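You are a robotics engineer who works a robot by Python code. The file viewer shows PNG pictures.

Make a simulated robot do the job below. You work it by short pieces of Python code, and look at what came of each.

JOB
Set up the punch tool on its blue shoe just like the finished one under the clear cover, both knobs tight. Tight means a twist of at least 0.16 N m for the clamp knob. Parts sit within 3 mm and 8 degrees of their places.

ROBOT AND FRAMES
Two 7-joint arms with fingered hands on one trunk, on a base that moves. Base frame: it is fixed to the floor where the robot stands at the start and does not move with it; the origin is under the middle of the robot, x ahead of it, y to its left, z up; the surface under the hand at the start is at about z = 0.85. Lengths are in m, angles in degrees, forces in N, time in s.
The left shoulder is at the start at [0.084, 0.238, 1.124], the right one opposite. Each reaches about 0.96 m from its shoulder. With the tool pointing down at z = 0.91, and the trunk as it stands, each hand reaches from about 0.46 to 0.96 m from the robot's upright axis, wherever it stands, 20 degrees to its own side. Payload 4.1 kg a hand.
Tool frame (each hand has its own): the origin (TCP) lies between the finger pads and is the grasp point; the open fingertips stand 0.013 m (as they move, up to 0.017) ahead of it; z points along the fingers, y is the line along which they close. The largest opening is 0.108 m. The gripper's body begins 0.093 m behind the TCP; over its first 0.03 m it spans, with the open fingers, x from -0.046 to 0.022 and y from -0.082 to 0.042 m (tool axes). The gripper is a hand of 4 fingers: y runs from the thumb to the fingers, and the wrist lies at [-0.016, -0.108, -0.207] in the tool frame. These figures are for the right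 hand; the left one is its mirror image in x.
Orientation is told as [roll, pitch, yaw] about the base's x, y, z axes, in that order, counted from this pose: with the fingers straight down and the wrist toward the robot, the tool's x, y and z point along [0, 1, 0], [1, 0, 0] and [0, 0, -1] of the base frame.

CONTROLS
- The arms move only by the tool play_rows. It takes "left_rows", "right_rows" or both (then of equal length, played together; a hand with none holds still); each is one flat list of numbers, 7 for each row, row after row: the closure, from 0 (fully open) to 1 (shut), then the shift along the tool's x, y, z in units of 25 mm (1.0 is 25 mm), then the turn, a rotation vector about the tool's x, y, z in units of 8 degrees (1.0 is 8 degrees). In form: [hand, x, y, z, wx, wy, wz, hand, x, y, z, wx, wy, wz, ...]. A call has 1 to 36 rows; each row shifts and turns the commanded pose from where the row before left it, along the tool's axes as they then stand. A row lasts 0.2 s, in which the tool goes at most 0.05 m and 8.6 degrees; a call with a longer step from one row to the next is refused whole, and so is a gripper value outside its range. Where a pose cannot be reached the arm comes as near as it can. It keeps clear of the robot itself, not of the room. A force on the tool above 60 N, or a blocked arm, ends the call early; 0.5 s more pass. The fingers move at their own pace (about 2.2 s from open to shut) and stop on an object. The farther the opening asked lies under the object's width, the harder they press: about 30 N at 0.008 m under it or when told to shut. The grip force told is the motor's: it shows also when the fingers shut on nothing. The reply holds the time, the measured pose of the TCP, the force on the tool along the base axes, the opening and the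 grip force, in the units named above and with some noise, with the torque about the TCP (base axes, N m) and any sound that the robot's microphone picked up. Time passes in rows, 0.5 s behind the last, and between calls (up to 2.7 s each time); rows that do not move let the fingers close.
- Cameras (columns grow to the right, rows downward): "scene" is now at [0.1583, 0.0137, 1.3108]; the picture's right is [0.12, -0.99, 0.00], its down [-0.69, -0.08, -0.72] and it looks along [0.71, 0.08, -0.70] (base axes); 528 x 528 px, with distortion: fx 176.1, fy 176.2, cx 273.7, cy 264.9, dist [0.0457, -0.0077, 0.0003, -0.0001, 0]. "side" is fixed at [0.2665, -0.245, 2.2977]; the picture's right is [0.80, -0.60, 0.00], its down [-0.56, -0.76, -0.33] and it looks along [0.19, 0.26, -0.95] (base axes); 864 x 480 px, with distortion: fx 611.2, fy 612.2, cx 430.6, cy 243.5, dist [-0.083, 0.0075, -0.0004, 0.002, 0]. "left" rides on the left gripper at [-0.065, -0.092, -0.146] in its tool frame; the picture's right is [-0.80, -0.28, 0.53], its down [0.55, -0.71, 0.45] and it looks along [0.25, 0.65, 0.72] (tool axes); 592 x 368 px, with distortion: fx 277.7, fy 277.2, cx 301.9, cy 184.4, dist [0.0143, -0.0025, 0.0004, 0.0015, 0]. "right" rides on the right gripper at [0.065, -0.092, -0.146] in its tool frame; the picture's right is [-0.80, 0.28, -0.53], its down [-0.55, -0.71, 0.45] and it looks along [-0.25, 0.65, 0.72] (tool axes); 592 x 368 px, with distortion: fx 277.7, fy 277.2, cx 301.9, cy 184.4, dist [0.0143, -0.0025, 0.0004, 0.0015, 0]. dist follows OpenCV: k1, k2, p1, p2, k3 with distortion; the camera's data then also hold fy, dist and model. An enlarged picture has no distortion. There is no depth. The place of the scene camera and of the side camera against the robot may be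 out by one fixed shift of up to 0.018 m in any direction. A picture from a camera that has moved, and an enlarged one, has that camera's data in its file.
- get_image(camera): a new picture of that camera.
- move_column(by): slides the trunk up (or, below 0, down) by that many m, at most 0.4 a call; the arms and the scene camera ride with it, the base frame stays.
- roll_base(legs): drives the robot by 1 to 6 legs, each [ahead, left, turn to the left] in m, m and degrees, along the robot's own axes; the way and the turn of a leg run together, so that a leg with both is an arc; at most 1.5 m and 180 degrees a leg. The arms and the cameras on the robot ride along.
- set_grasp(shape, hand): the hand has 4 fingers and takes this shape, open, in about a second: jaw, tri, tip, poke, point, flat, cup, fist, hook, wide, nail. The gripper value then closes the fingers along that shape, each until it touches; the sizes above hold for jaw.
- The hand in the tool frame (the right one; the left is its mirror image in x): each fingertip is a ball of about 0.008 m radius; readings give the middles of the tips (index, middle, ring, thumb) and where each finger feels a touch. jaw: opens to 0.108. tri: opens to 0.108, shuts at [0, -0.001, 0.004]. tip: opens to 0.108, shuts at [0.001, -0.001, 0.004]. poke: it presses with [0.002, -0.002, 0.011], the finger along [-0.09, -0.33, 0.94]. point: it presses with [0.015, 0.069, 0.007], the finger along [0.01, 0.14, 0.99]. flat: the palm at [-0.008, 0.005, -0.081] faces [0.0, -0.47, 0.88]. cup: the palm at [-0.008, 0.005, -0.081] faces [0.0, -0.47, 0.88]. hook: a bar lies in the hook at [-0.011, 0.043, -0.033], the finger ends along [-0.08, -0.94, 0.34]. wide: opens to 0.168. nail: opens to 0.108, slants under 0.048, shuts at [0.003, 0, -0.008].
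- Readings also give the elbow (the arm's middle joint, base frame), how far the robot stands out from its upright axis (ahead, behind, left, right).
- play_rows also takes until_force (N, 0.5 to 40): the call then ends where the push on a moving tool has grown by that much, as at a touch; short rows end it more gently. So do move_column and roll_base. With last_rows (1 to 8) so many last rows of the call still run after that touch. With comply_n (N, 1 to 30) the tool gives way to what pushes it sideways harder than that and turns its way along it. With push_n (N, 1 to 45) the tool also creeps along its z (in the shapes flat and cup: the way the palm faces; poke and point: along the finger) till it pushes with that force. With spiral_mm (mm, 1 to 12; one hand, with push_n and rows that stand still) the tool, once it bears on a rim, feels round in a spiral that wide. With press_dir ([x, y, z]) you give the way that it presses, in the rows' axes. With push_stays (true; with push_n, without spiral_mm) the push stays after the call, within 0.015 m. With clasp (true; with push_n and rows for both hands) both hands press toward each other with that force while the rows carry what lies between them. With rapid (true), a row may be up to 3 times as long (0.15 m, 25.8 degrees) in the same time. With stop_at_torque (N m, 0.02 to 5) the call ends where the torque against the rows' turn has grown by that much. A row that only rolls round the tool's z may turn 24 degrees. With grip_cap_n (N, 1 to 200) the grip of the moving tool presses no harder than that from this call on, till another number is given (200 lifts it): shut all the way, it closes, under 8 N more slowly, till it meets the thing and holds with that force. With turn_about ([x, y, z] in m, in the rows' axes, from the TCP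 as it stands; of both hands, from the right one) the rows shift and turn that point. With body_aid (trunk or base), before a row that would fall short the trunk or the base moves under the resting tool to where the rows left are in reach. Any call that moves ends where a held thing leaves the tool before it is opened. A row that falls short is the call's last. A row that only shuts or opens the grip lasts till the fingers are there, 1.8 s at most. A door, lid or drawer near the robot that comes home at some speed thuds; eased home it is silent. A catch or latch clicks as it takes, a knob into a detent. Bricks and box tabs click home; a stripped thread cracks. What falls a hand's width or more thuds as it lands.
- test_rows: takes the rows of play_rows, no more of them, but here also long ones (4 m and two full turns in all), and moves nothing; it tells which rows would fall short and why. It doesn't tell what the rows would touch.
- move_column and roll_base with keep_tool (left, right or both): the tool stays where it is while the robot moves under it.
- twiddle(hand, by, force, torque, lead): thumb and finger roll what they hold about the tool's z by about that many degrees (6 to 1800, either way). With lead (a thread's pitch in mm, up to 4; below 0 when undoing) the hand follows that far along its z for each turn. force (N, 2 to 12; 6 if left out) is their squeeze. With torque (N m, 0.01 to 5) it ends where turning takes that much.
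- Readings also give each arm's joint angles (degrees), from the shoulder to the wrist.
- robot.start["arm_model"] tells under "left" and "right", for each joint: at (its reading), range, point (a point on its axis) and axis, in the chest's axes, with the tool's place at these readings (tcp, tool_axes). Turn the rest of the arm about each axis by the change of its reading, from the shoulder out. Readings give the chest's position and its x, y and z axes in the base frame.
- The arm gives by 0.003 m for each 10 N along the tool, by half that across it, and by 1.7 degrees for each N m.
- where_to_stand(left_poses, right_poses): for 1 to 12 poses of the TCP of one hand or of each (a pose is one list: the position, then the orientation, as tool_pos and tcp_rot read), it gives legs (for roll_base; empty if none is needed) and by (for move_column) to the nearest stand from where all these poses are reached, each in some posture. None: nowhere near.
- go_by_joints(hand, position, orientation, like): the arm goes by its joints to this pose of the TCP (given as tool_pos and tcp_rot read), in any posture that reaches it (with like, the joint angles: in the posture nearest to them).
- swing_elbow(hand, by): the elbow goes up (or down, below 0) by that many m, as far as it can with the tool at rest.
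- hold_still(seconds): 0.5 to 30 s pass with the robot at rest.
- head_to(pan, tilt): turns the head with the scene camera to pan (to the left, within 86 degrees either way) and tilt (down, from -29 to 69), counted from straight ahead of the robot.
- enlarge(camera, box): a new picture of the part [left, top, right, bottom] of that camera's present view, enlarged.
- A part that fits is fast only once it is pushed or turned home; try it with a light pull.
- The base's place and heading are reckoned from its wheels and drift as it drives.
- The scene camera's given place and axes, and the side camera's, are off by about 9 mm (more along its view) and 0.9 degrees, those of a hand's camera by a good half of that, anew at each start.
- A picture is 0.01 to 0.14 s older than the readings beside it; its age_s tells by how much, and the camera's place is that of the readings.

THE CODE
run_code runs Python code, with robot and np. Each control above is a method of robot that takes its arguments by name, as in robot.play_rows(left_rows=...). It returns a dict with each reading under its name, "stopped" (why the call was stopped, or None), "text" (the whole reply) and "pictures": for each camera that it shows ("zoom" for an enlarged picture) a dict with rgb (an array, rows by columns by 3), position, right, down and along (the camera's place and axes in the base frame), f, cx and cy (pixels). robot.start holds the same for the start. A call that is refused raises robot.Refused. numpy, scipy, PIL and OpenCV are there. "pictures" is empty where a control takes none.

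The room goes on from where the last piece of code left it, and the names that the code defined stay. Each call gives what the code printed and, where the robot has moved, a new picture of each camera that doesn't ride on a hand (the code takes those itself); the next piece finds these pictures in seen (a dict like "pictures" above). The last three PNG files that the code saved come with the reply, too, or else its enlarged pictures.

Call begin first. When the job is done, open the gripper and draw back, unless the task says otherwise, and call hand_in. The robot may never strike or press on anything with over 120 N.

Request:
begin()

```text
The code runs in /workdir/runs/start0.
clock: 0.0
left_tool_pos: [0.5397, 0.4098, 1.1265]
left_tcp_rot: [-0.1, 0.2, -0.1]
left_contact_force: [0.6, 0.2, -0.6]
left_ft_torque: [0.01, -0.03, 0.0]
left_gripper_width: 0.1073
left_gripper_force: 0.0
left_shape: jaw
left_fingertips: [[-0.0082, 0.0615, 0.0039], [0.0103, 0.0627, 0.004], [0.0278, 0.062, -0.0002], [0.007, -0.0598, 0.0025]]
left_joint angles: [41.3, 82.9, -2.5, 125.8, 81.5, -96.4, 47.0]
left_elbow: [0.2119, 0.6006, 1.1319]
right_tool_pos: [0.5556, -0.0853, 1.1149]
right_tcp_rot: [0.0, 0.1, -0.1]
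right_contact_force: [0.1, -0.3, -0.2]
right_ft_torque: [-0.02, -0.01, -0.05]
right_gripper_width: 0.1078
right_gripper_force: 0.1
right_shape: jaw
right_fingertips: [[0.0099, 0.0611, 0.0036], [-0.0102, 0.0614, 0.0039], [-0.0276, 0.0627, -0.0001], [-0.007, -0.0606, 0.0021]]
right_joint angles: [94.1, 54.8, -53.0, 108.7, -104.9, 99.0, -109.4]
right_elbow: [0.4066, -0.4241, 1.2432]
trunk travel left (down, up): [-0.625, 0.315]
robot x, y, heading: [-0.0027, 0.0012, -0.1]
stands out: [0.637, 0.289, 0.68, 0.496]
chest position: [0.0045, 0.0012, 1.1186]
chest axes: [[1.0, 0.0, -0.0037], [0.0, 1.0, -0.0011], [0.0037, 0.0011, 1.0]]
head pan, tilt: [6.8, 44.1]
at 0 s; pictures: scene, side
```

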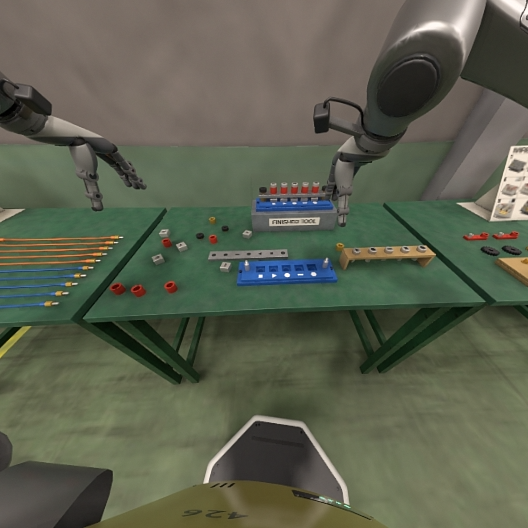

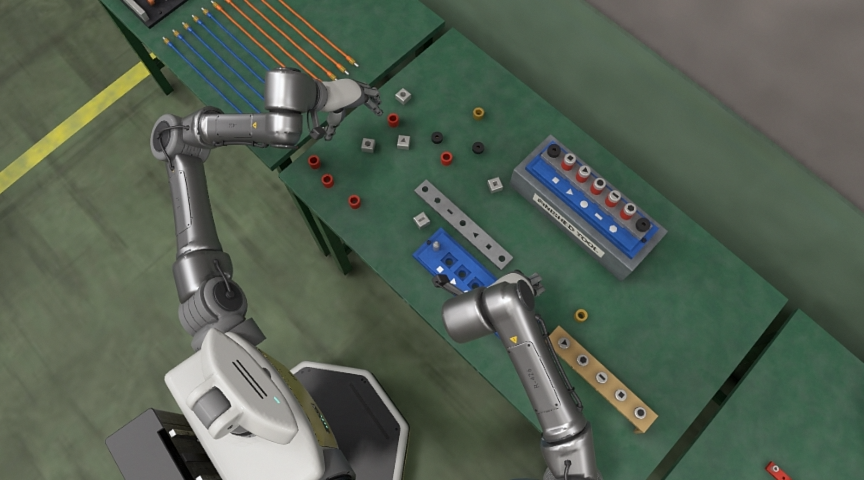

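```python
print(robot.start.keys())
print(robot.start['text'])
print(robot.start['arm_model'])
from PIL import Image
def sv(p,name):
    Image.fromarray(p['rgb']).save(name)
r=robot.enlarge(camera='scene',box=[240,165,345,245]); sv(r['pictures']['zoom'],'a.png'); print({k:v for k,v in r['pictures']['zoom'].items() if k!='rgb'}, r['pictures']['zoom']['rgb'].shape)
r=robot.enlarge(camera='side',box=[500,125,680,285]); sv(r['pictures']['zoom'],'b.png')
r=robot.enlarge(camera='side',box=[290,70,530,290]); sv(r['pictures']['zoom'],'c.png')
```

```text
dict_keys(['stopped', 'text', 'clock', 'left_tool_pos', 'left_tcp_rot', 'left_contact_force', 'left_ft_torque', 'left_gripper_width', 'left_gripper_force', 'left_shape', 'left_fingertips', 'left_joint angles', 'left_elbow', 'right_tool_pos', 'right_tcp_rot', 'right_contact_force', 'right_ft_torque', 'right_gripper_width', 'right_gripper_force', 'right_shape', 'right_fingertips', 'right_joint angles', 'right_elbow', 'trunk travel left (down, up)', 'robot x, y, heading', 'stands out', 'chest position', 'chest axes', 'head pan, tilt', 'pictures', 'arm_model'])
clock: 0.0
left_tool_pos: [0.5397, 0.4098, 1.1265]
left_tcp_rot: [-0.1, 0.2, -0.1]
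left_contact_force: [0.6, 0.2, -0.6]
left_ft_torque: [0.01, -0.03, 0.0]
left_gripper_width: 0.1073
left_gripper_force: 0.0
left_shape: jaw
left_fingertips: [[-0.0082, 0.0615, 0.0039], [0.0103, 0.0627, 0.004], [0.0278, 0.062, -0.0002], [0.007, -0.0598, 0.0025]]
left_joint angles: [41.3, 82.9, -2.5, 125.8, 81.5, -96.4, 47.0]
left_elbow: [0.2119, 0.6006, 1.1319]
right_tool_pos: [0.5556, -0.0853, 1.1149]
right_tcp_rot: [0.0, 0.1, -0.1]
right_contact_force: [0.1, -0.3, -0.2]
right_ft_torque: [-0.02, -0.01, -0.05]
right_gripper_width: 0.1078
right_gripper_force: 0.1
right_shape: jaw
right_fingertips: [[0.0099, 0.0611, 0.0036], [-0.0102, 0.0614, 0.0039], [-0.0276, 0.0627, -0.0001], [-0.007, -0.0606, 0.0021]]
right_joint angles: [94.1, 54.8, -53.0, 108.7, -104.9, 99.0, -109.4]
right_elbow: [0.4066, -0.4241, 1.2432]
trunk travel left (down, up): [-0.625, 0.315]
robot x, y, heading: [-0.0027, 0.0012, -0.1]
stands out: [0.637, 0.289, 0.68, 0.496]
chest position: [0.0045, 0.0012, 1.1186]
chest axes: [[1.0, 0.0, -0.0037], [0.0, 1.0, -0.0011], [0.0037, 0.0011, 1.0]]
head pan, tilt: [6.8, 44.1]
{'left': {'at': [41.25, 82.87, -2.53, 125.78, 81.46, -96.45, 47.03], 'range': [[-66.0, 170.0], [-23.0, 147.0], [-147.0, 147.0], [2.0, 144.0], [-164.0, 164.0], [-115.0, 115.0], [-172.0, 172.0]], 'point': [[0.0658, 0.1644, 0.0007], [0.0802, 0.2364, 0.006], [0.1114, 0.3469, 0.0032], [0.2086, 0.5983, 0.0155], [0.2795, 0.5423, 0.0787], [0.423, 0.4233, 0.2197], [0.4564, 0.4234, 0.176]], 'axis': [[0.0011, -0.955, -0.2966], [0.7495, -0.1956, 0.6325], [-0.2716, -0.9621, 0.0244], [0.5701, -0.1813, -0.8013], [-0.4702, 0.7278, -0.4992], [-0.5816, -0.681, -0.445], [-0.6069, -0.0011, 0.7948]], 'slides': [False, False, False, False, False, False, False], 'tcp': [0.5325, 0.4074, 0.0135], 'tool_axes': [[0.0, 1.0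, 0.0014], [1.0, 0.0, 0.0063], [0.0063, 0.0014, -1.0]]}, 'right': {'at': [94.11, 54.77, -53.01, 108.65, -104.9, 98.99, -109.39], 'range': [[-66.0, 170.0], [-23.0, 147.0], [-147.0, 147.0], [2.0, 144.0], [-164.0, 164.0], [-115.0, 115.0], [-172.0, 172.0]], 'point': [[0.0659, -0.1669, 0.0004], [0.0875, -0.2337, 0.0226], [0.1782, -0.2987, 0.0498], [0.4037, -0.4254, 0.1266], [0.4492, -0.336, 0.1722], [0.4375, -0.1052, 0.2076], [0.4709, -0.1052, 0.1639]], 'axis': [[-0.0011, -0.9557, 0.2944], [0.0752, -0.2937, -0.9529], [0.7896, -0.5661, 0.2367], [-0.4264, -0.2288, 0.8751], [0.1655, 0.9314, 0.3242], [-0.7497, 0.3324, -0.5722], [0.607, 0.0009, -0.7947]], 'slides': [False, False, False, False, False, False, False], 'tcp': [0.5471, -0.0888, 0.0014], 'tool_axes': [[-0.0002, 1.0, 0.001], [1.0, 0.0002, 0.0065], [0.0065, 0.001, -1.0]]}}
{'position': array([0.1583, 0.0137, 1.3108]), 'right': array([ 1.179e-01, -9.930e-01,  7.000e-04]), 'down': array([-0.6933, -0.0828, -0.7158]), 'along': array([ 0.7109,  0.0839, -0.6983]), 'f': 891.2, 'cx': 170.0, 'cy': 563.1, 'age_s': 0.034} (528, 528, 3)
at 0 s; pictures: a.png, b.png, c.png
```

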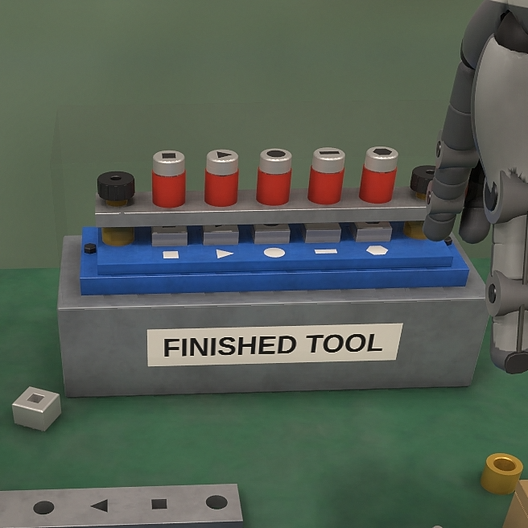

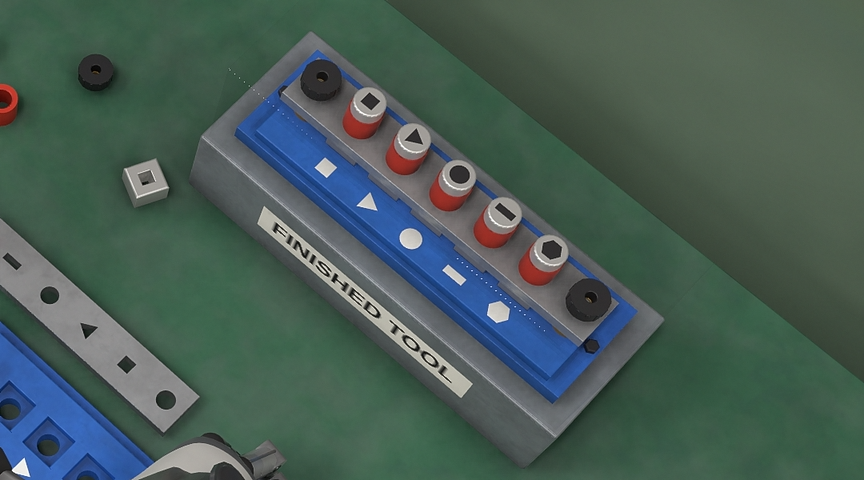

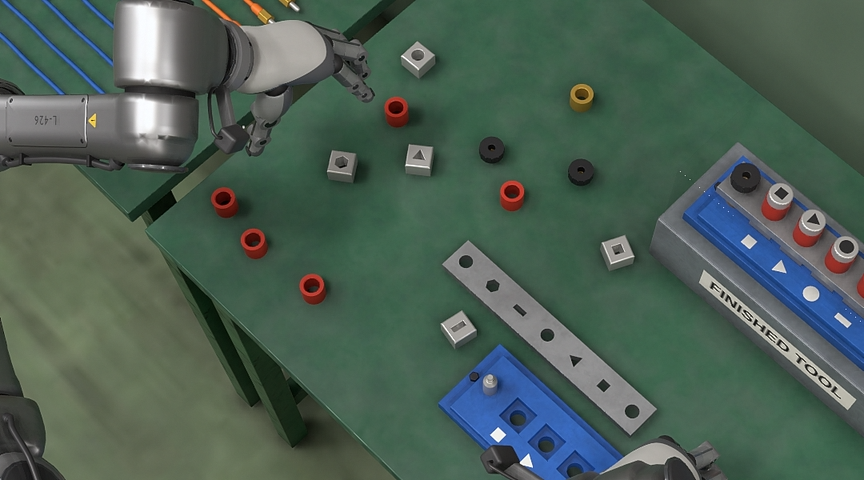

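```python
r=robot.enlarge(camera='scene',box=[200,225,345,305]); sv(r['pictures']['zoom'],'a.png')
r=robot.enlarge(camera='side',box=[530,300,680,440]); sv(r['pictures']['zoom'],'b.png')
r=robot.get_image(camera='right'); sv(r['pictures']['right'],'c.png')
print(r['text'])
print({k:v for k,v in r['pictures']['right'].items() if k!='rgb'})
print({k:v for k,v in robot.start['pictures']['side'].items() if k!='rgb'})
```

```text
taken
{'position': array([ 0.4631, -0.0205,  1.2624]), 'right': array([ 0.2838, -0.7974,  0.5327]), 'down': array([-0.7059, -0.5496, -0.4467]), 'along': array([ 0.6489, -0.2493, -0.7188]), 'f': 277.7, 'cx': 301.9, 'cy': 184.4, 'fy': 277.2, 'dist': array([ 0.0143, -0.0025,  0.0004,  0.0015,  0.    ]), 'model': 'radial', 'age_s': 0.041}
{'position': array([ 0.2665, -0.245 ,  2.2977]), 'right': array([ 0.8036, -0.5951,  0.    ]), 'down': array([-0.5627, -0.7599, -0.3255]), 'along': array([ 0.1937,  0.2616, -0.9455]), 'f': 611.2, 'cx': 430.6, 'cy': 243.5, 'fy': 612.2, 'dist': array([-0.083 ,  0.0075, -0.0004,  0.002 ,  0.    ]), 'model': 'radial', 'age_s': 0.031}
at 0 s; pictures: a.png, b.png, c.png
```

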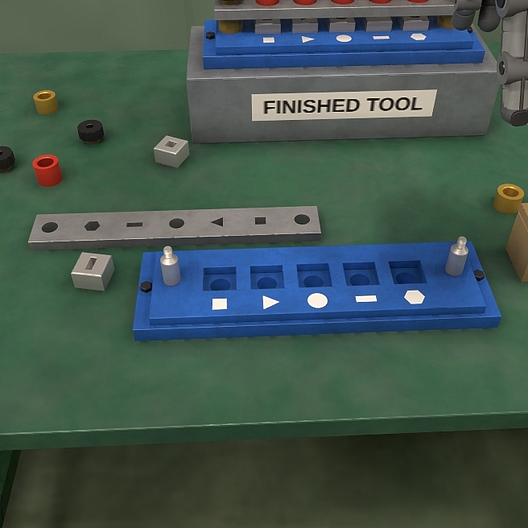

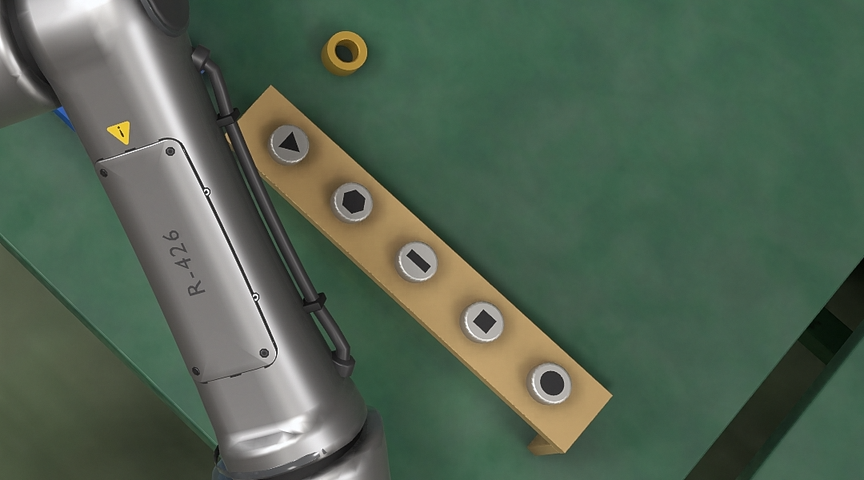

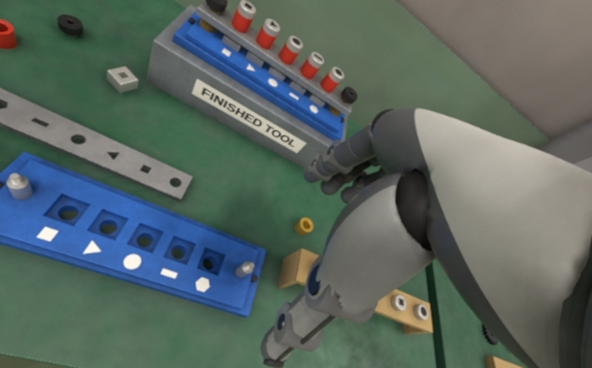

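```python
import time, cv2
from scipy.spatial.transform import Rotation as Rot
from scipy.optimize import least_squares
np.set_printoptions(precision=4,suppress=True,linewidth=160)
R0=np.array([[0,1,0],[1,0,0],[0,0,-1.]]).T
def RM(rpy): return Rot.from_euler('xyz',rpy,degrees=True).as_matrix()@R0
def RPY(R): return Rot.from_matrix(R@R0.T).as_euler('xyz',degrees=True)
def camR(p):
    M=np.array([p['right'],p['down'],p['along']]).T
    U,S,Vt=np.linalg.svd(M); return U@Vt
def Kd(p):
    K=np.array([[p['f'],0,p['cx']],[0,p.get('fy',p['f']),p['cy']],[0,0,1.]])
    return K,np.array(p.get('dist',np.zeros(5)),float)
def ray(p,uv):
    K,d=Kd(p)
    n=cv2.undistortPointsIter(np.array([[uv]],float),K,d,None,None,(3,50,1e-9))[0,0]
    v=camR(p)@np.array([n[0],n[1],1.]); return np.array(p['position']),v/np.linalg.norm(v)
def onz(p,uv,z):
    o,v=ray(p,uv); return o+v*(z-o[2])/v[2]
def proj(p,X):
    X=np.atleast_2d(X); K,d=Kd(p); Xc=(X-p['position'])@camR(p)
    return cv2.projectPoints(Xc,np.zeros(3),np.zeros(3),K,d)[0][:,0]
def tri(obs):
    A=np.zeros((3,3));b=np.zeros(3);rs=[ray(p,uv) for p,uv in obs]
    for o,v in rs:
        M=np.eye(3)-np.outer(v,v);A+=M;b+=M@o
    X=np.linalg.solve(A,b)
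    return X,[float(np.linalg.norm(np.cross(X-o,v))) for o,v in rs]
def zoom(cam,box,name=None):
    r=robot.enlarge(camera=cam,box=[int(b) for b in box]); p=r['pictures']['zoom']
    if name: sv(p,name)
    return p
z1=zoom('scene',[250,172,300,222],'a.png')
z2=zoom('side',[530,135,620,205],'b.png')
z3=zoom('side',[580,185,670,255],'c.png')
```

```text
at 0 s; pictures: a.png, b.png, c.png
```

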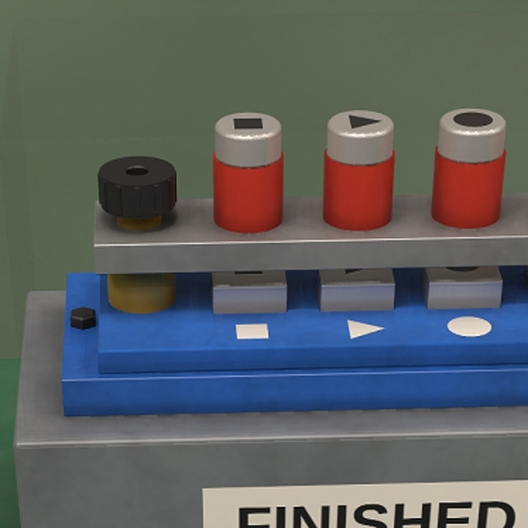

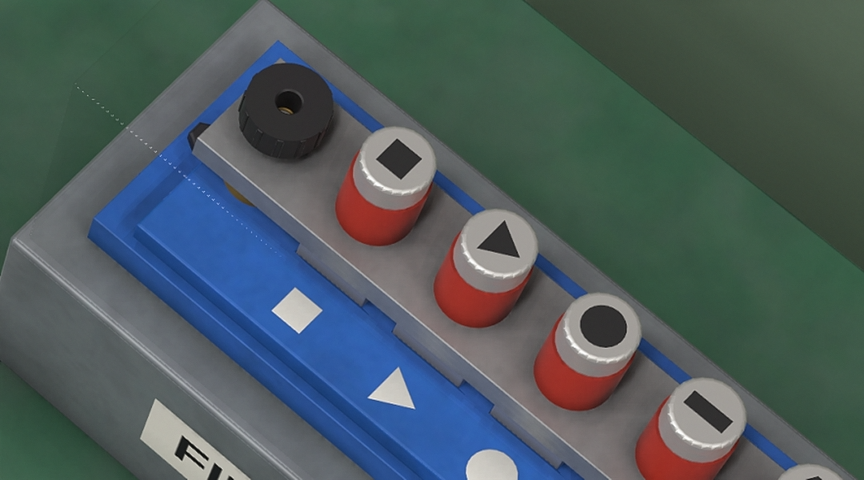

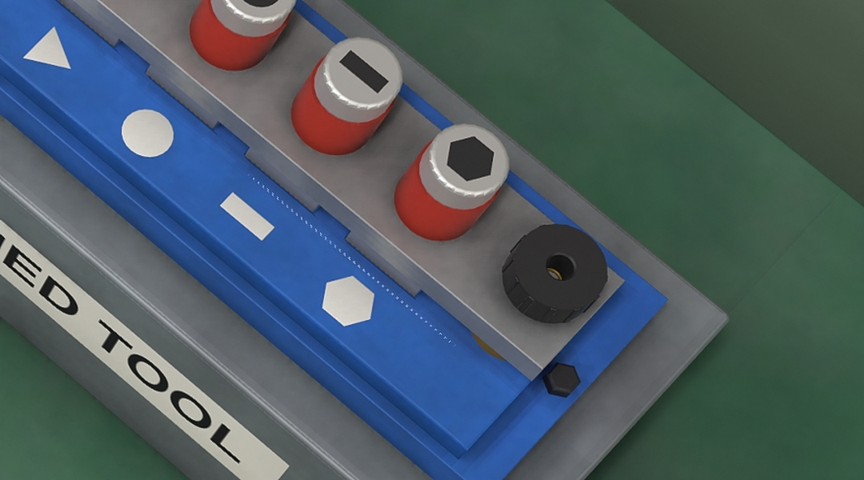

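```python
z1=zoom('scene',[150,210,260,290],'a.png')
z2=zoom('side',[350,80,510,200],'b.png')
z3=zoom('side',[400,170,540,290],'c.png')
```

```text
at 0 s; pictures: a.png, b.png, c.png
```

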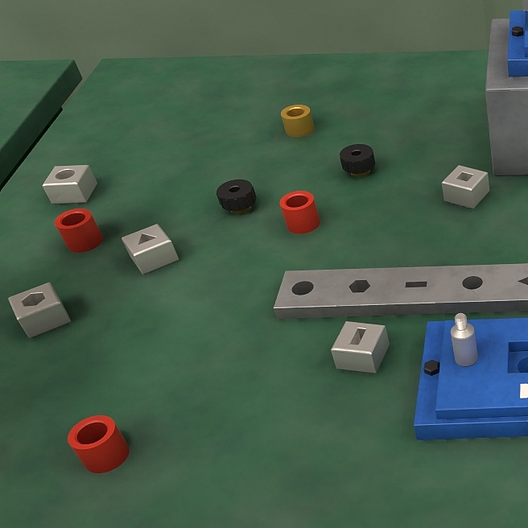

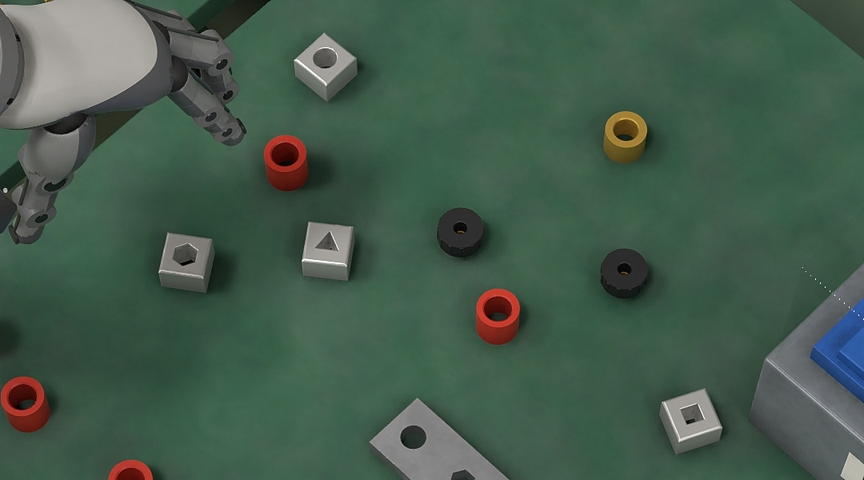

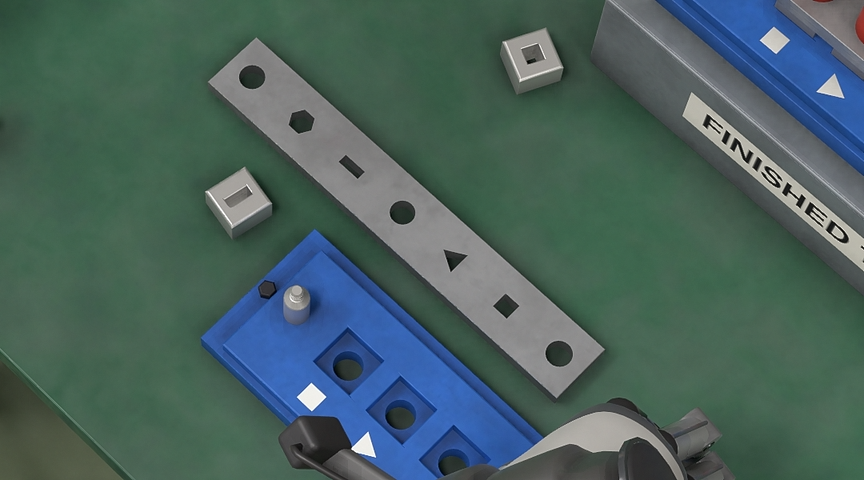

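```python
S={'last':robot.start}
GR={'left':0.0,'right':0.0}
def upd(r):
    if 'left_tool_pos' in r: S['last']=r
    return r
def pose(h,r=None):
    r=r or S['last']; return np.array(r[h+'_tool_pos'],float),RM(r[h+'_tcp_rot'])
def show(h,r=None):
    r=r or S['last']
    print(h,'pos',r[h+'_tool_pos'],'rot',r[h+'_tcp_rot'],'F',r[h+'_contact_force'],'T',r[h+'_ft_torque'],'w',r[h+'_gripper_width'],'gf',r[h+'_gripper_force'],'stopped:',r['stopped'])
def hold(t=0.5): return upd(robot.hold_still(seconds=t))
def mkrows(p0,Ra,p1,Rb,g,step=0.03,astep=6.0,nmin=1):
    rv=Rot.from_matrix(Ra.T@Rb).as_rotvec(degrees=True)
    n=int(max(nmin,np.ceil(np.linalg.norm(p1-p0)/step),np.ceil(np.linalg.norm(rv)/astep)))
    rows=[];Rc=Ra.copy();dR=Rot.from_rotvec(rv/n,degrees=True).as_matrix()
    for i in range(n):
        rows.append([g,*(Rc.T@(p1-p0)/n/0.025),*(rv/n/8)]);Rc=Rc@dR
    return rows
def flat(rows): return [float(x) for r in rows for x in r]
def play(h,rows,**kw):
    return upd(robot.play_rows(**{h+'_rows':flat(rows)},**kw))
def test(h,p1,rpy):
    p0,Ra=pose(h); rows=mkrows(p0,Ra,np.array(p1,float),RM(rpy),GR[h],0.05,8.5)
    return robot.test_rows(**{h+'_rows':flat(rows)})['text']
P=[]
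for i in range(8):
    r=hold(); P.append(r['left_tool_pos']+r['left_tcp_rot']+r['right_tool_pos']+r['right_tcp_rot']+r['robot x, y, heading'])
P=np.array(P);print(P.mean(0));print(P.std(0))
print(r['text'])
sd=robot.start['pictures']['side'];sc=robot.start['pictures']['scene']
for n,a,b in [('sq sym',(440,270),(260,276)),('tri die',(403,140),(181,245)),('brass R',(581,314),(340,245)),('punch O',(640,412),(420,248)),('punch tri',(564,342),(356,251)),('brass L',(478,112),(212,219))]:
    print(n,tri([(sd,a),(sc,b)]))
```

```text
[ 0.5392  0.4097  1.1263 -0.2     0.2    -0.1     0.5559 -0.0853  1.1151  0.      0.1    -0.1    -0.0027  0.0012 -0.1   ]
[0. 0. 0. 0. 0. 0. 0. 0. 0. 0. 0. 0. 0. 0. 0.]
clock: 4.1
left_tool_pos: [0.5392, 0.4097, 1.1263]
left_tcp_rot: [-0.2, 0.2, -0.1]
left_contact_force: [0.6, 0.0, 0.0]
left_mean force: [-0.68, 0.08, 0.29]
left_ft_torque: [-0.01, 0.01, 0.01]
left_gripper_width: 0.1073
left_gripper_force: 0.0
left_shape: jaw
left_fingertips: [[-0.0082, 0.0615, 0.0039], [0.0103, 0.0627, 0.004], [0.0278, 0.062, -0.0002], [0.007, -0.0598, 0.0025]]
left_joint angles: [41.2, 82.9, -2.4, 125.8, 81.6, -96.4, 47.1]
left_elbow: [0.2103, 0.6023, 1.133]
right_tool_pos: [0.5559, -0.0853, 1.1151]
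right_tcp_rot: [0.0, 0.1, -0.1]
right_contact_force: [0.3, -0.2, 0.8]
right_mean force: [-0.05, -0.06, 0.01]
right_ft_torque: [0.02, -0.01, -0.02]
right_gripper_width: 0.1078
right_gripper_force: 0.1
right_shape: jaw
right_fingertips: [[0.0099, 0.0611, 0.0036], [-0.0102, 0.0614, 0.0039], [-0.0276, 0.0627, -0.0001], [-0.007, -0.0606, 0.0021]]
right_joint angles: [94.1, 54.7, -53.0, 108.5, -104.9, 99.0, -109.5]
right_elbow: [0.4066, -0.4241, 1.2432]
trunk travel left (down, up): [-0.625, 0.315]
robot x, y, heading: [-0.0027, 0.0012, -0.1]
stands out: [0.638, 0.289, 0.68, 0.496]
chest position: [0.0045, 0.0012, 1.1186]
chest axes: [[1.0, 0.0, -0.0037], [0.0, 1.0, -0.0011], [0.0037, 0.0011, 1.0]]
head pan, tilt: [6.8, 44.1]
sq sym (array([0.5355, 0.0914, 0.8816]), [0.012086494697259016, 0.012086494697259071])
tri die (array([0.6648, 0.4274, 0.8811]), [0.008784149572829364, 0.008784149572829487])
brass R (array([ 0.7481, -0.1957,  0.8677]), [0.011994164990430578, 0.011994164990430638])
punch O (array([ 0.6983, -0.4455,  0.9118]), [0.014004730793719992, 0.014004730793720015])
punch tri (array([ 0.6596, -0.2242,  0.9122]), [0.011121646379100288, 0.011121646379100313])
brass L (array([0.8774, 0.3827, 0.8753]), [0.011413994294529217, 0.011413994294529307])
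at 4 s; pictures: scene, side
```

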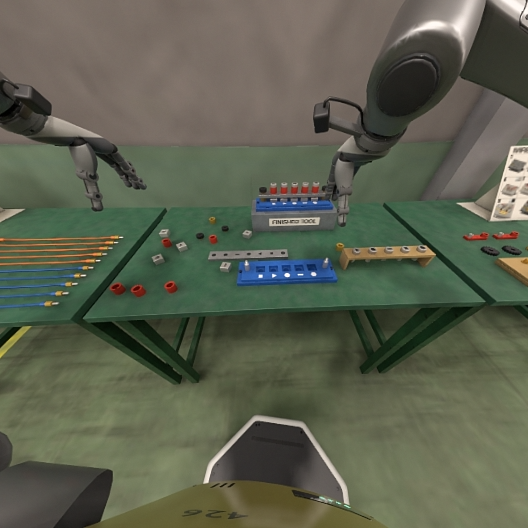

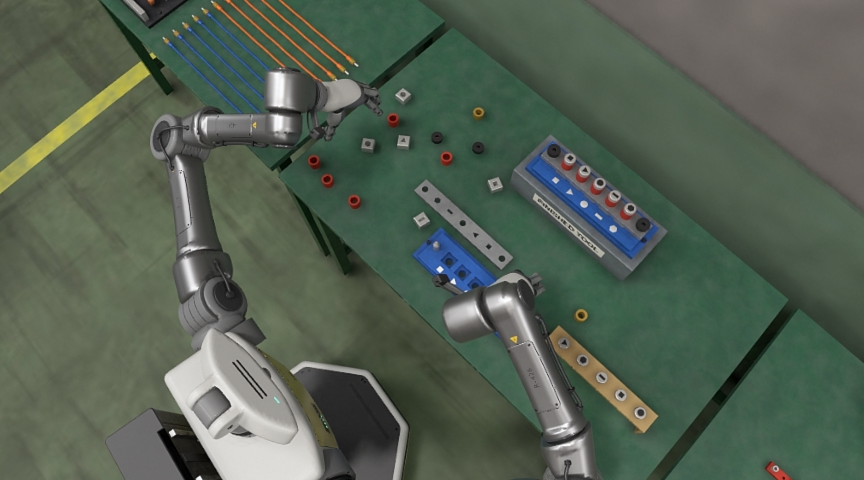

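```python
for h,p in [('left',[0.58,0.0,0.93]),('right',[0.58,-0.05,0.93])]:
    for yaw in [-120,-90,-45,0,45,90,120]:
        try: print(h,yaw,test(h,p,[0,0,yaw]))
        except Exception as e: print(h,yaw,'ERR',e)
```

```text
left -120 every row is in reach
left fingertips at the last pose, as now bent (base frame): [[0.544, -0.049, 0.925], [0.56, -0.059, 0.925], [0.575, -0.068, 0.929], [0.618, 0.049, 0.928]]
left -90 every row is in reach
left fingertips at the last pose, as now bent (base frame): [[0.573, -0.061, 0.926], [0.592, -0.062, 0.926], [0.61, -0.062, 0.93], [0.589, 0.061, 0.928]]
left -45 every row is in reach
left fingertips at the last pose, as now bent (base frame): [[0.618, -0.049, 0.926], [0.633, -0.037, 0.926], [0.645, -0.024, 0.93], [0.543, 0.048, 0.928]]
left 0 every row is in reach
left fingertips at the last pose, as now bent (base frame): [[0.643, -0.009, 0.926], [0.644, 0.01, 0.926], [0.644, 0.028, 0.93], [0.521, 0.007, 0.928]]
left 45 left hand would fall short: row 10 (row 10: the arm would meet the other arm; short by 0.036 m and 4.0 degrees; the last pose is in reach with the trunk moved by 0.1 m; with body_aid the robot looks for a place from which the rows are in reach)
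left fingertips at the last pose, as now bent (base frame): [[0.631, 0.037, 0.926], [0.618, 0.051, 0.926], [0.606, 0.064, 0.93], [0.534, -0.038, 0.928]]
left 90 left hand would fall short: row 10, 11 (row 10: the arm would meet the other arm; short by 0.039 m and 8.0 degrees; the last pose is in reach with the trunk moved by 0.1 m; with body_aid the robot looks for a place from which the rows are in reach)
left fingertips at the last pose, as now bent (base frame): [[0.591, 0.061, 0.926], [0.572, 0.062, 0.926], [0.554, 0.062, 0.93], [0.575, -0.061, 0.927]]
left 120 left hand would fall short: row 12, 13, 14, 15 (row 12: the arm would meet the other arm; short by 0.011 m and 3.0 degrees; the last pose is in reach with the trunk moved by 0.1 m; with body_aid the robot looks for a place from which the rows are in reach)
left fingertips at the last pose, as now bent (base frame): [[0.559, 0.057, 0.926], [0.542, 0.048, 0.926], [0.527, 0.039, 0.93], [0.606, -0.056, 0.928]]
right -120 every row is in reach
right fingertips at the last pose, as now bent (base frame): [[0.556, -0.109, 0.927], [0.539, -0.101, 0.927], [0.523, -0.092, 0.931], [0.603, 0.005, 0.93]]
right -90 every row is in reach
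right fingertips at the last pose, as now bent (base frame): [[0.588, -0.113, 0.927], [0.569, -0.114, 0.927], [0.551, -0.114, 0.931], [0.571, 0.009, 0.929]]
right -45 every row is in reach
right fingertips at the last pose, as now bent (base frame): [[0.628, -0.089, 0.927], [0.616, -0.103, 0.927], [0.603, -0.116, 0.931], [0.531, -0.014, 0.929]]
right 0 every row is in reach
right fingertips at the last pose, as now bent (base frame): [[0.64, -0.043, 0.927], [0.641, -0.062, 0.927], [0.641, -0.08, 0.931], [0.518, -0.059, 0.929]]
right 45 every row is in reach
right fingertips at the last pose, as now bent (base frame): [[0.615, -0.003, 0.927], [0.629, -0.015, 0.927], [0.642, -0.028, 0.931], [0.541, -0.1, 0.929]]
right 90 right hand would fall short: row 7, 8, 9, 10, 11 (row 7: joint 7 at its end (1 is at the shoulder); short by 0.004 m and 2.0 degrees; another posture of the arm reaches the last pose; with body_aid the robot looks for a place from which the rows are in reach)
right fingertips at the last pose, as now bent (base frame): [[0.569, 0.009, 0.927], [0.588, 0.01, 0.927], [0.606, 0.01, 0.931], [0.586, -0.113, 0.929]]
right 120 right hand would fall short: row 8, 9, 10, 11, 12, 13, 14, 15 (row 8: joint 7 at its end (1 is at the shoulder); short by 0.012 m and 8.0 degrees; another posture of the arm reaches the last pose; with body_aid the robot looks for a place from which the rows are in reach)
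right fingertips at the last pose, as now bent (base frame): [[0.54, -0.004, 0.927], [0.556, 0.006, 0.927], [0.571, 0.015, 0.931], [0.615, -0.101, 0.93]]
at 4 s; pictures: scene, side
```

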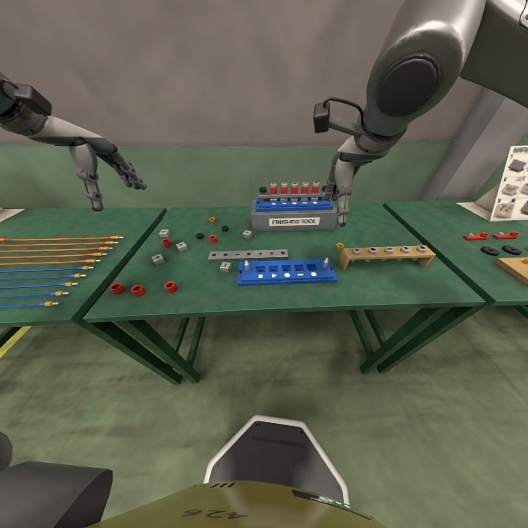

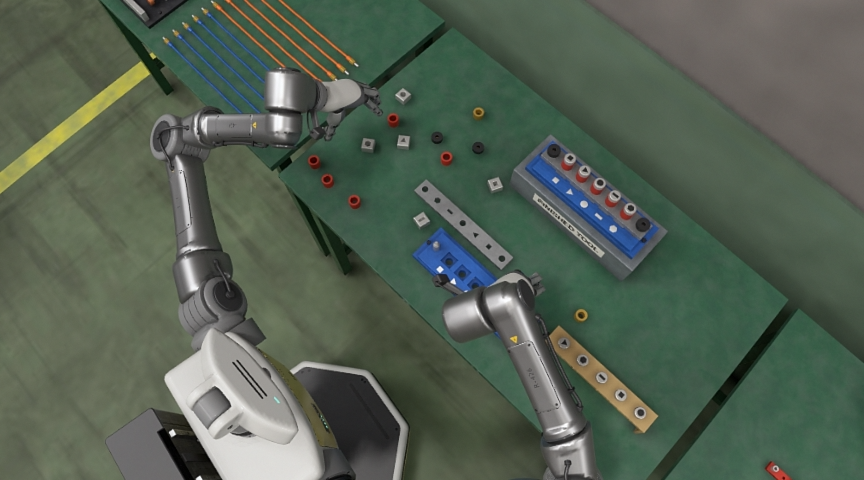

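```python
def go(h,p1,rpy=None,g=None,step=0.04,astep=8.0,R=None,check=True,fix=0,**kw):
    p0,Ra=pose(h); Rb=R if R is not None else (Ra if rpy is None else RM(rpy))
    if g is not None: GR[h]=g
    p1=np.array(p1,float)
    rows=mkrows(p0,Ra,p1,Rb,GR[h],step,astep)
    for i in range(0,len(rows),36):
        ch=rows[i:i+36]
        if check:
            t=robot.test_rows(**{h+'_rows':flat(ch)})['text']
            if not t.startswith('every row'): raise RuntimeError(t)
        r=play(h,ch,**kw)
        if r['stopped']: print('STOPPED',r['stopped']); return r
    for k in range(fix):
        p0,Ra=pose(h)
        if np.linalg.norm(p0-p1)<0.00025 and np.linalg.norm(Rot.from_matrix(Ra.T@Rb).as_rotvec(degrees=True))<0.2: break
        r=play(h,mkrows(p0,Ra,p1,Rb,GR[h])+[[GR[h],0,0,0,0,0,0]])
    return r
def snap(cam,name=None):
    p=robot.get_image(camera=cam)['pictures'][cam]
    if name: sv(p,name)
    return p
t=time.time()
V=[]
go('right',[0.55,-0.10,1.02],[0,0,0]);show('right');hold();show('right')
snap('right','a.png')
go('right',[0.55,-0.12,1.02],[0,0,40]);show('right');hold();show('right')
snap('right','b.png')
t1=time.time()
zoom('right',[0,100,296,284],'c.png')
print(time.time()-t,time.time()-t1)
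```

```text
right pos [0.5481, -0.1012, 1.0195] rot [0.0, 0.1, -0.1] F [-0.6, -0.6, 0.9] T [-0.01, 0.03, 0.01] w 0.1078 gf 0.1 stopped: None
right pos [0.5483, -0.1013, 1.0199] rot [0.0, 0.1, -0.1] F [-0.1, 0.5, -0.8] T [0.02, 0.04, 0.02] w 0.1078 gf 0.1 stopped: None
right pos [0.5506, -0.1207, 1.0213] rot [-0.3, -0.2, 40.3] F [-0.4, 0.1, 0.7] T [-0.01, -0.01, -0.02] w 0.1078 gf 0.0 stopped: None
right pos [0.5507, -0.1207, 1.0213] rot [-0.3, -0.2, 40.2] F [-0.8, 0.7, -0.6] T [-0.02, -0.04, 0.02] w 0.1078 gf 0.0 stopped: None
10.674720764160156 1.0891194343566895
at 9 s; pictures: scene, side, a.png, b.png, c.png
```

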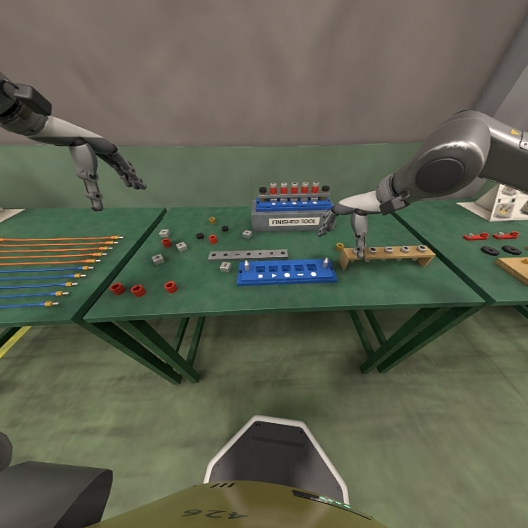

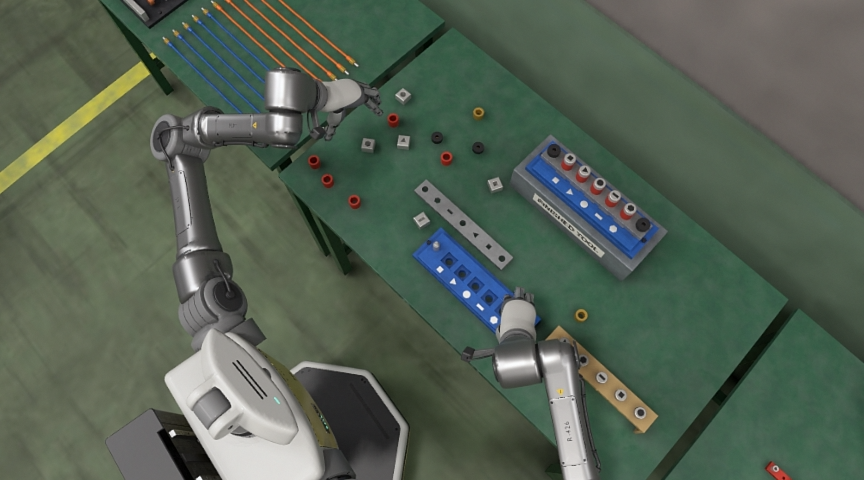

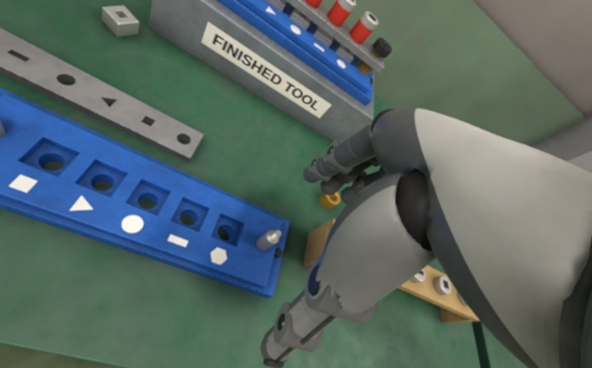

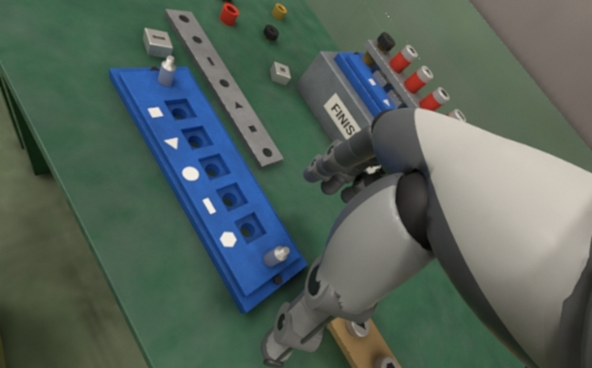

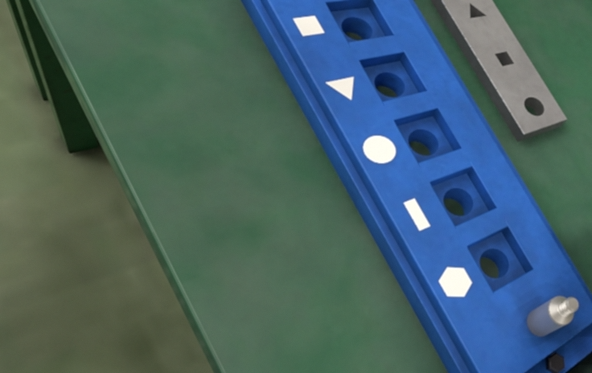

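```python
V=[]
def view(h):
    hold(0.5); p=snap(h); p=dict(p); p['h']=h; p['tp'],p['tR']=pose(h); V.append(p); return p
view('right')
for pos,rpy in [([0.55,-0.07,0.97],[0,0,40]),([0.57,-0.07,0.97],[0,0,15]),([0.55,-0.07,0.98],[0,0,0]),([0.57,-0.08,1.02],[0,0,-25]),([0.62,-0.08,1.04],[0,0,-60]),([0.62,-0.08,1.08],[0,20,-10]),([0.56,-0.12,1.10],[0,0,0]),([0.53,-0.10,1.0],[0,-15,10])]:
    try: go('right',pos,rpy,fix=1)
    except RuntimeError as e: print(e); continue
    view('right'); show('right')
def sheet(ps,name,cols=3):
    ims=[p['rgb'] for p in ps]
    while len(ims)%cols: ims.append(np.zeros_like(ims[0]))
    Image.fromarray(np.vstack([np.hstack(ims[i:i+cols]) for i in range(0,len(ims),cols)])).save(name)
sheet(V,'a.png')
```

```text
right pos [0.5489, -0.0682, 0.9696] rot [0.2, -0.1, 40.1] F [0.6, -0.6, 0.1] T [0.02, 0.02, -0.01] w 0.1078 gf 0.0 stopped: None
right pos [0.5695, -0.0699, 0.9719] rot [-0.4, 0.3, 15.2] F [-0.2, 0.5, -0.5] T [0.0, -0.01, 0.0] w 0.1078 gf 0.1 stopped: None
right pos [0.55, -0.0685, 0.9806] rot [0.0, 0.0, -0.1] F [0.1, 0.0, 0.7] T [0.02, -0.03, -0.03] w 0.1078 gf 0.1 stopped: None
right pos [0.5686, -0.0796, 1.0205] rot [-0.3, 0.0, -24.7] F [0.0, -0.1, 0.8] T [0.03, -0.03, -0.03] w 0.1078 gf 0.2 stopped: None
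right pos [0.6186, -0.0807, 1.0409] rot [0.1, -0.1, -60.1] F [0.8, -0.4, -0.5] T [0.02, -0.02, -0.01] w 0.1078 gf 0.0 stopped: None
right pos [0.62, -0.0785, 1.0806] rot [0.1, 20.3, -10.1] F [-0.1, 0.8, 0.1] T [0.0, 0.01, 0.02] w 0.1078 gf 0.1 stopped: None
right pos [0.5598, -0.1197, 1.0995] rot [-0.2, -0.2, 0.4] F [-0.7, -0.6, 1.6] T [0.0, -0.03, 0.04] w 0.1078 gf 0.2 stopped: None
right pos [0.5308, -0.0989, 0.9999] rot [0.4, -14.5, 9.9] F [0.7, 0.1, 1.2] T [0.0, 0.02, 0.0] w 0.1078 gf 0.0 stopped: None
at 28 s; pictures: scene, side, a.png
```

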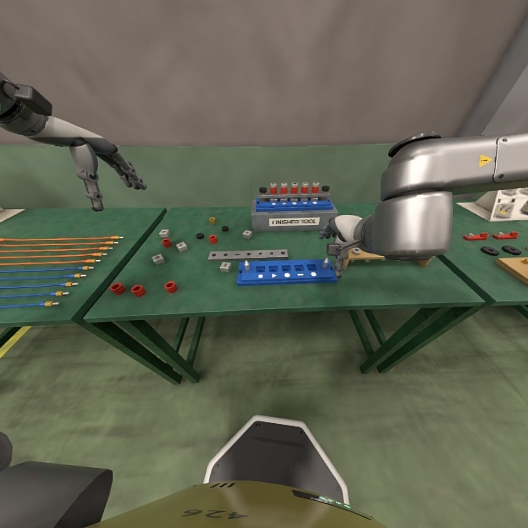

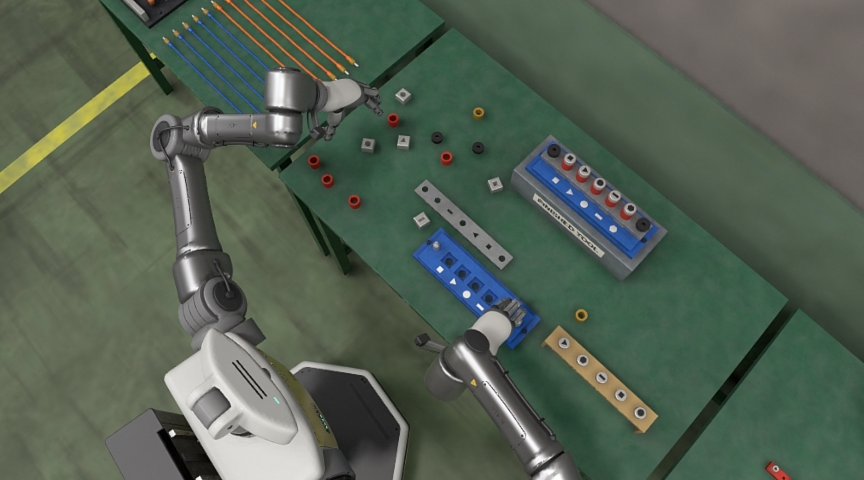

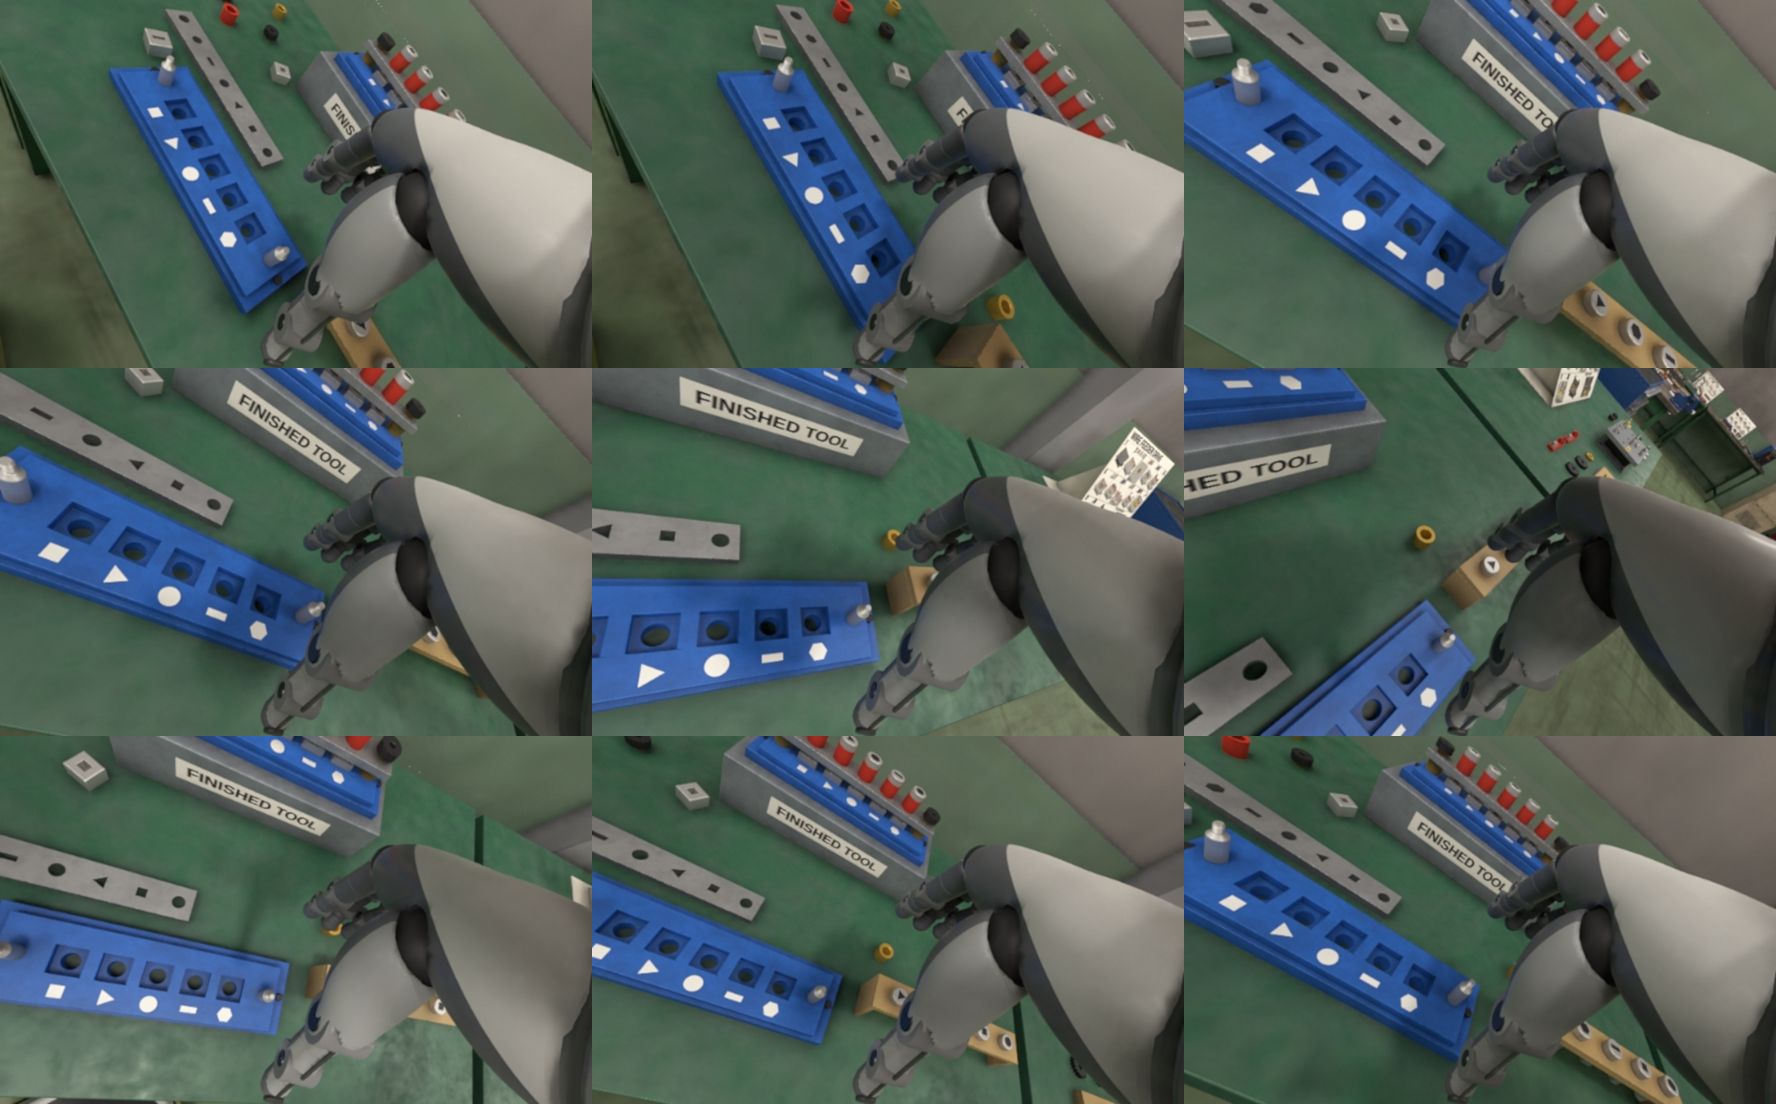

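```python
go('right',[0.53,-0.12,1.08],[0,0,10]); go('right',[0.50,-0.42,1.10],[0,0,10])
n0=len(V)
go('left',[0.55,0.14,1.08],[0,0,-20])
for pos,rpy in [([0.55,0.12,1.02],[0,0,-40]),([0.55,0.09,0.98],[0,0,-40]),([0.57,0.09,0.98],[0,0,-15]),([0.55,0.09,0.98],[0,0,0]),([0.57,0.09,1.02],[0,0,20]),([0.62,0.09,1.08],[0,20,0]),([0.56,0.14,1.10],[0,0,0]),([0.53,0.11,1.0],[0,-15,-10]),([0.60,0.16,1.02],[0,0,-70])]:
    try: go('left',pos,rpy)
    except RuntimeError as e: print(e); continue
    view('left'); print(pos,rpy); show('left')
sheet(V[n0:],'a.png')
```

```text
[0.55, 0.12, 1.02] [0, 0, -40]
left pos [0.55, 0.1197, 1.0212] rot [0.0, 0.2, -40.2] F [-0.1, 0.4, 0.6] T [-0.02, 0.0, -0.01] w 0.1073 gf 0.1 stopped: None
[0.55, 0.09, 0.98] [0, 0, -40]
left pos [0.5502, 0.091, 0.9812] rot [0.2, -0.3, -40.1] F [-0.4, -0.7, 0.5] T [0.03, 0.02, -0.02] w 0.1073 gf 0.1 stopped: None
[0.57, 0.09, 0.98] [0, 0, -15]
left pos [0.5696, 0.0922, 0.9788] rot [-0.1, 0.2, -15.0] F [0.9, 0.0, 0.2] T [0.01, -0.04, -0.03] w 0.1073 gf 0.1 stopped: None
[0.55, 0.09, 0.98] [0, 0, 0]
left pos [0.5501, 0.0892, 0.9804] rot [0.2, -0.3, 0.0] F [0.3, -0.2, 0.3] T [0.02, -0.03, 0.04] w 0.1073 gf 0.0 stopped: None
[0.57, 0.09, 1.02] [0, 0, 20]
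left pos [0.5702, 0.0891, 1.0193] rot [0.1, 0.1, 20.0] F [0.5, -0.6, 0.6] T [-0.01, -0.02, 0.05] w 0.1073 gf 0.1 stopped: None
[0.62, 0.09, 1.08] [0, 20, 0]
left pos [0.6212, 0.0898, 1.0792] rot [-0.1, 19.9, -0.1] F [0.3, -0.7, -0.2] T [0.0, -0.01, 0.02] w 0.1076 gf 0.0 stopped: None
[0.56, 0.14, 1.1] [0, 0, 0]
left pos [0.558, 0.1404, 1.1005] rot [-0.1, 0.1, 0.4] F [0.3, -0.9, -0.2] T [0.0, -0.01, -0.01] w 0.1076 gf 0.0 stopped: None
left hand would fall short: row 3 (row 3: joint 4, 6 at its end (1 is at the shoulder); short by 0.031 m and 5.0 degrees; another posture of the arm reaches the last pose; with body_aid the robot looks for a place from which the rows are in reach)
left fingertips at the last pose, as now bent (base frame): [[0.588, 0.092, 1.013], [0.593, 0.11, 1.013], [0.595, 0.128, 1.017], [0.475, 0.129, 0.983]]
[0.6, 0.16, 1.02] [0, 0, -70]
left pos [0.6006, 0.159, 1.0205] rot [0.1, -0.2, -70.2] F [-0.3, -0.1, 0.1] T [0.0, 0.01, -0.02] w 0.1076 gf 0.1 stopped: None
at 50 s; pictures: scene, side, a.png
```

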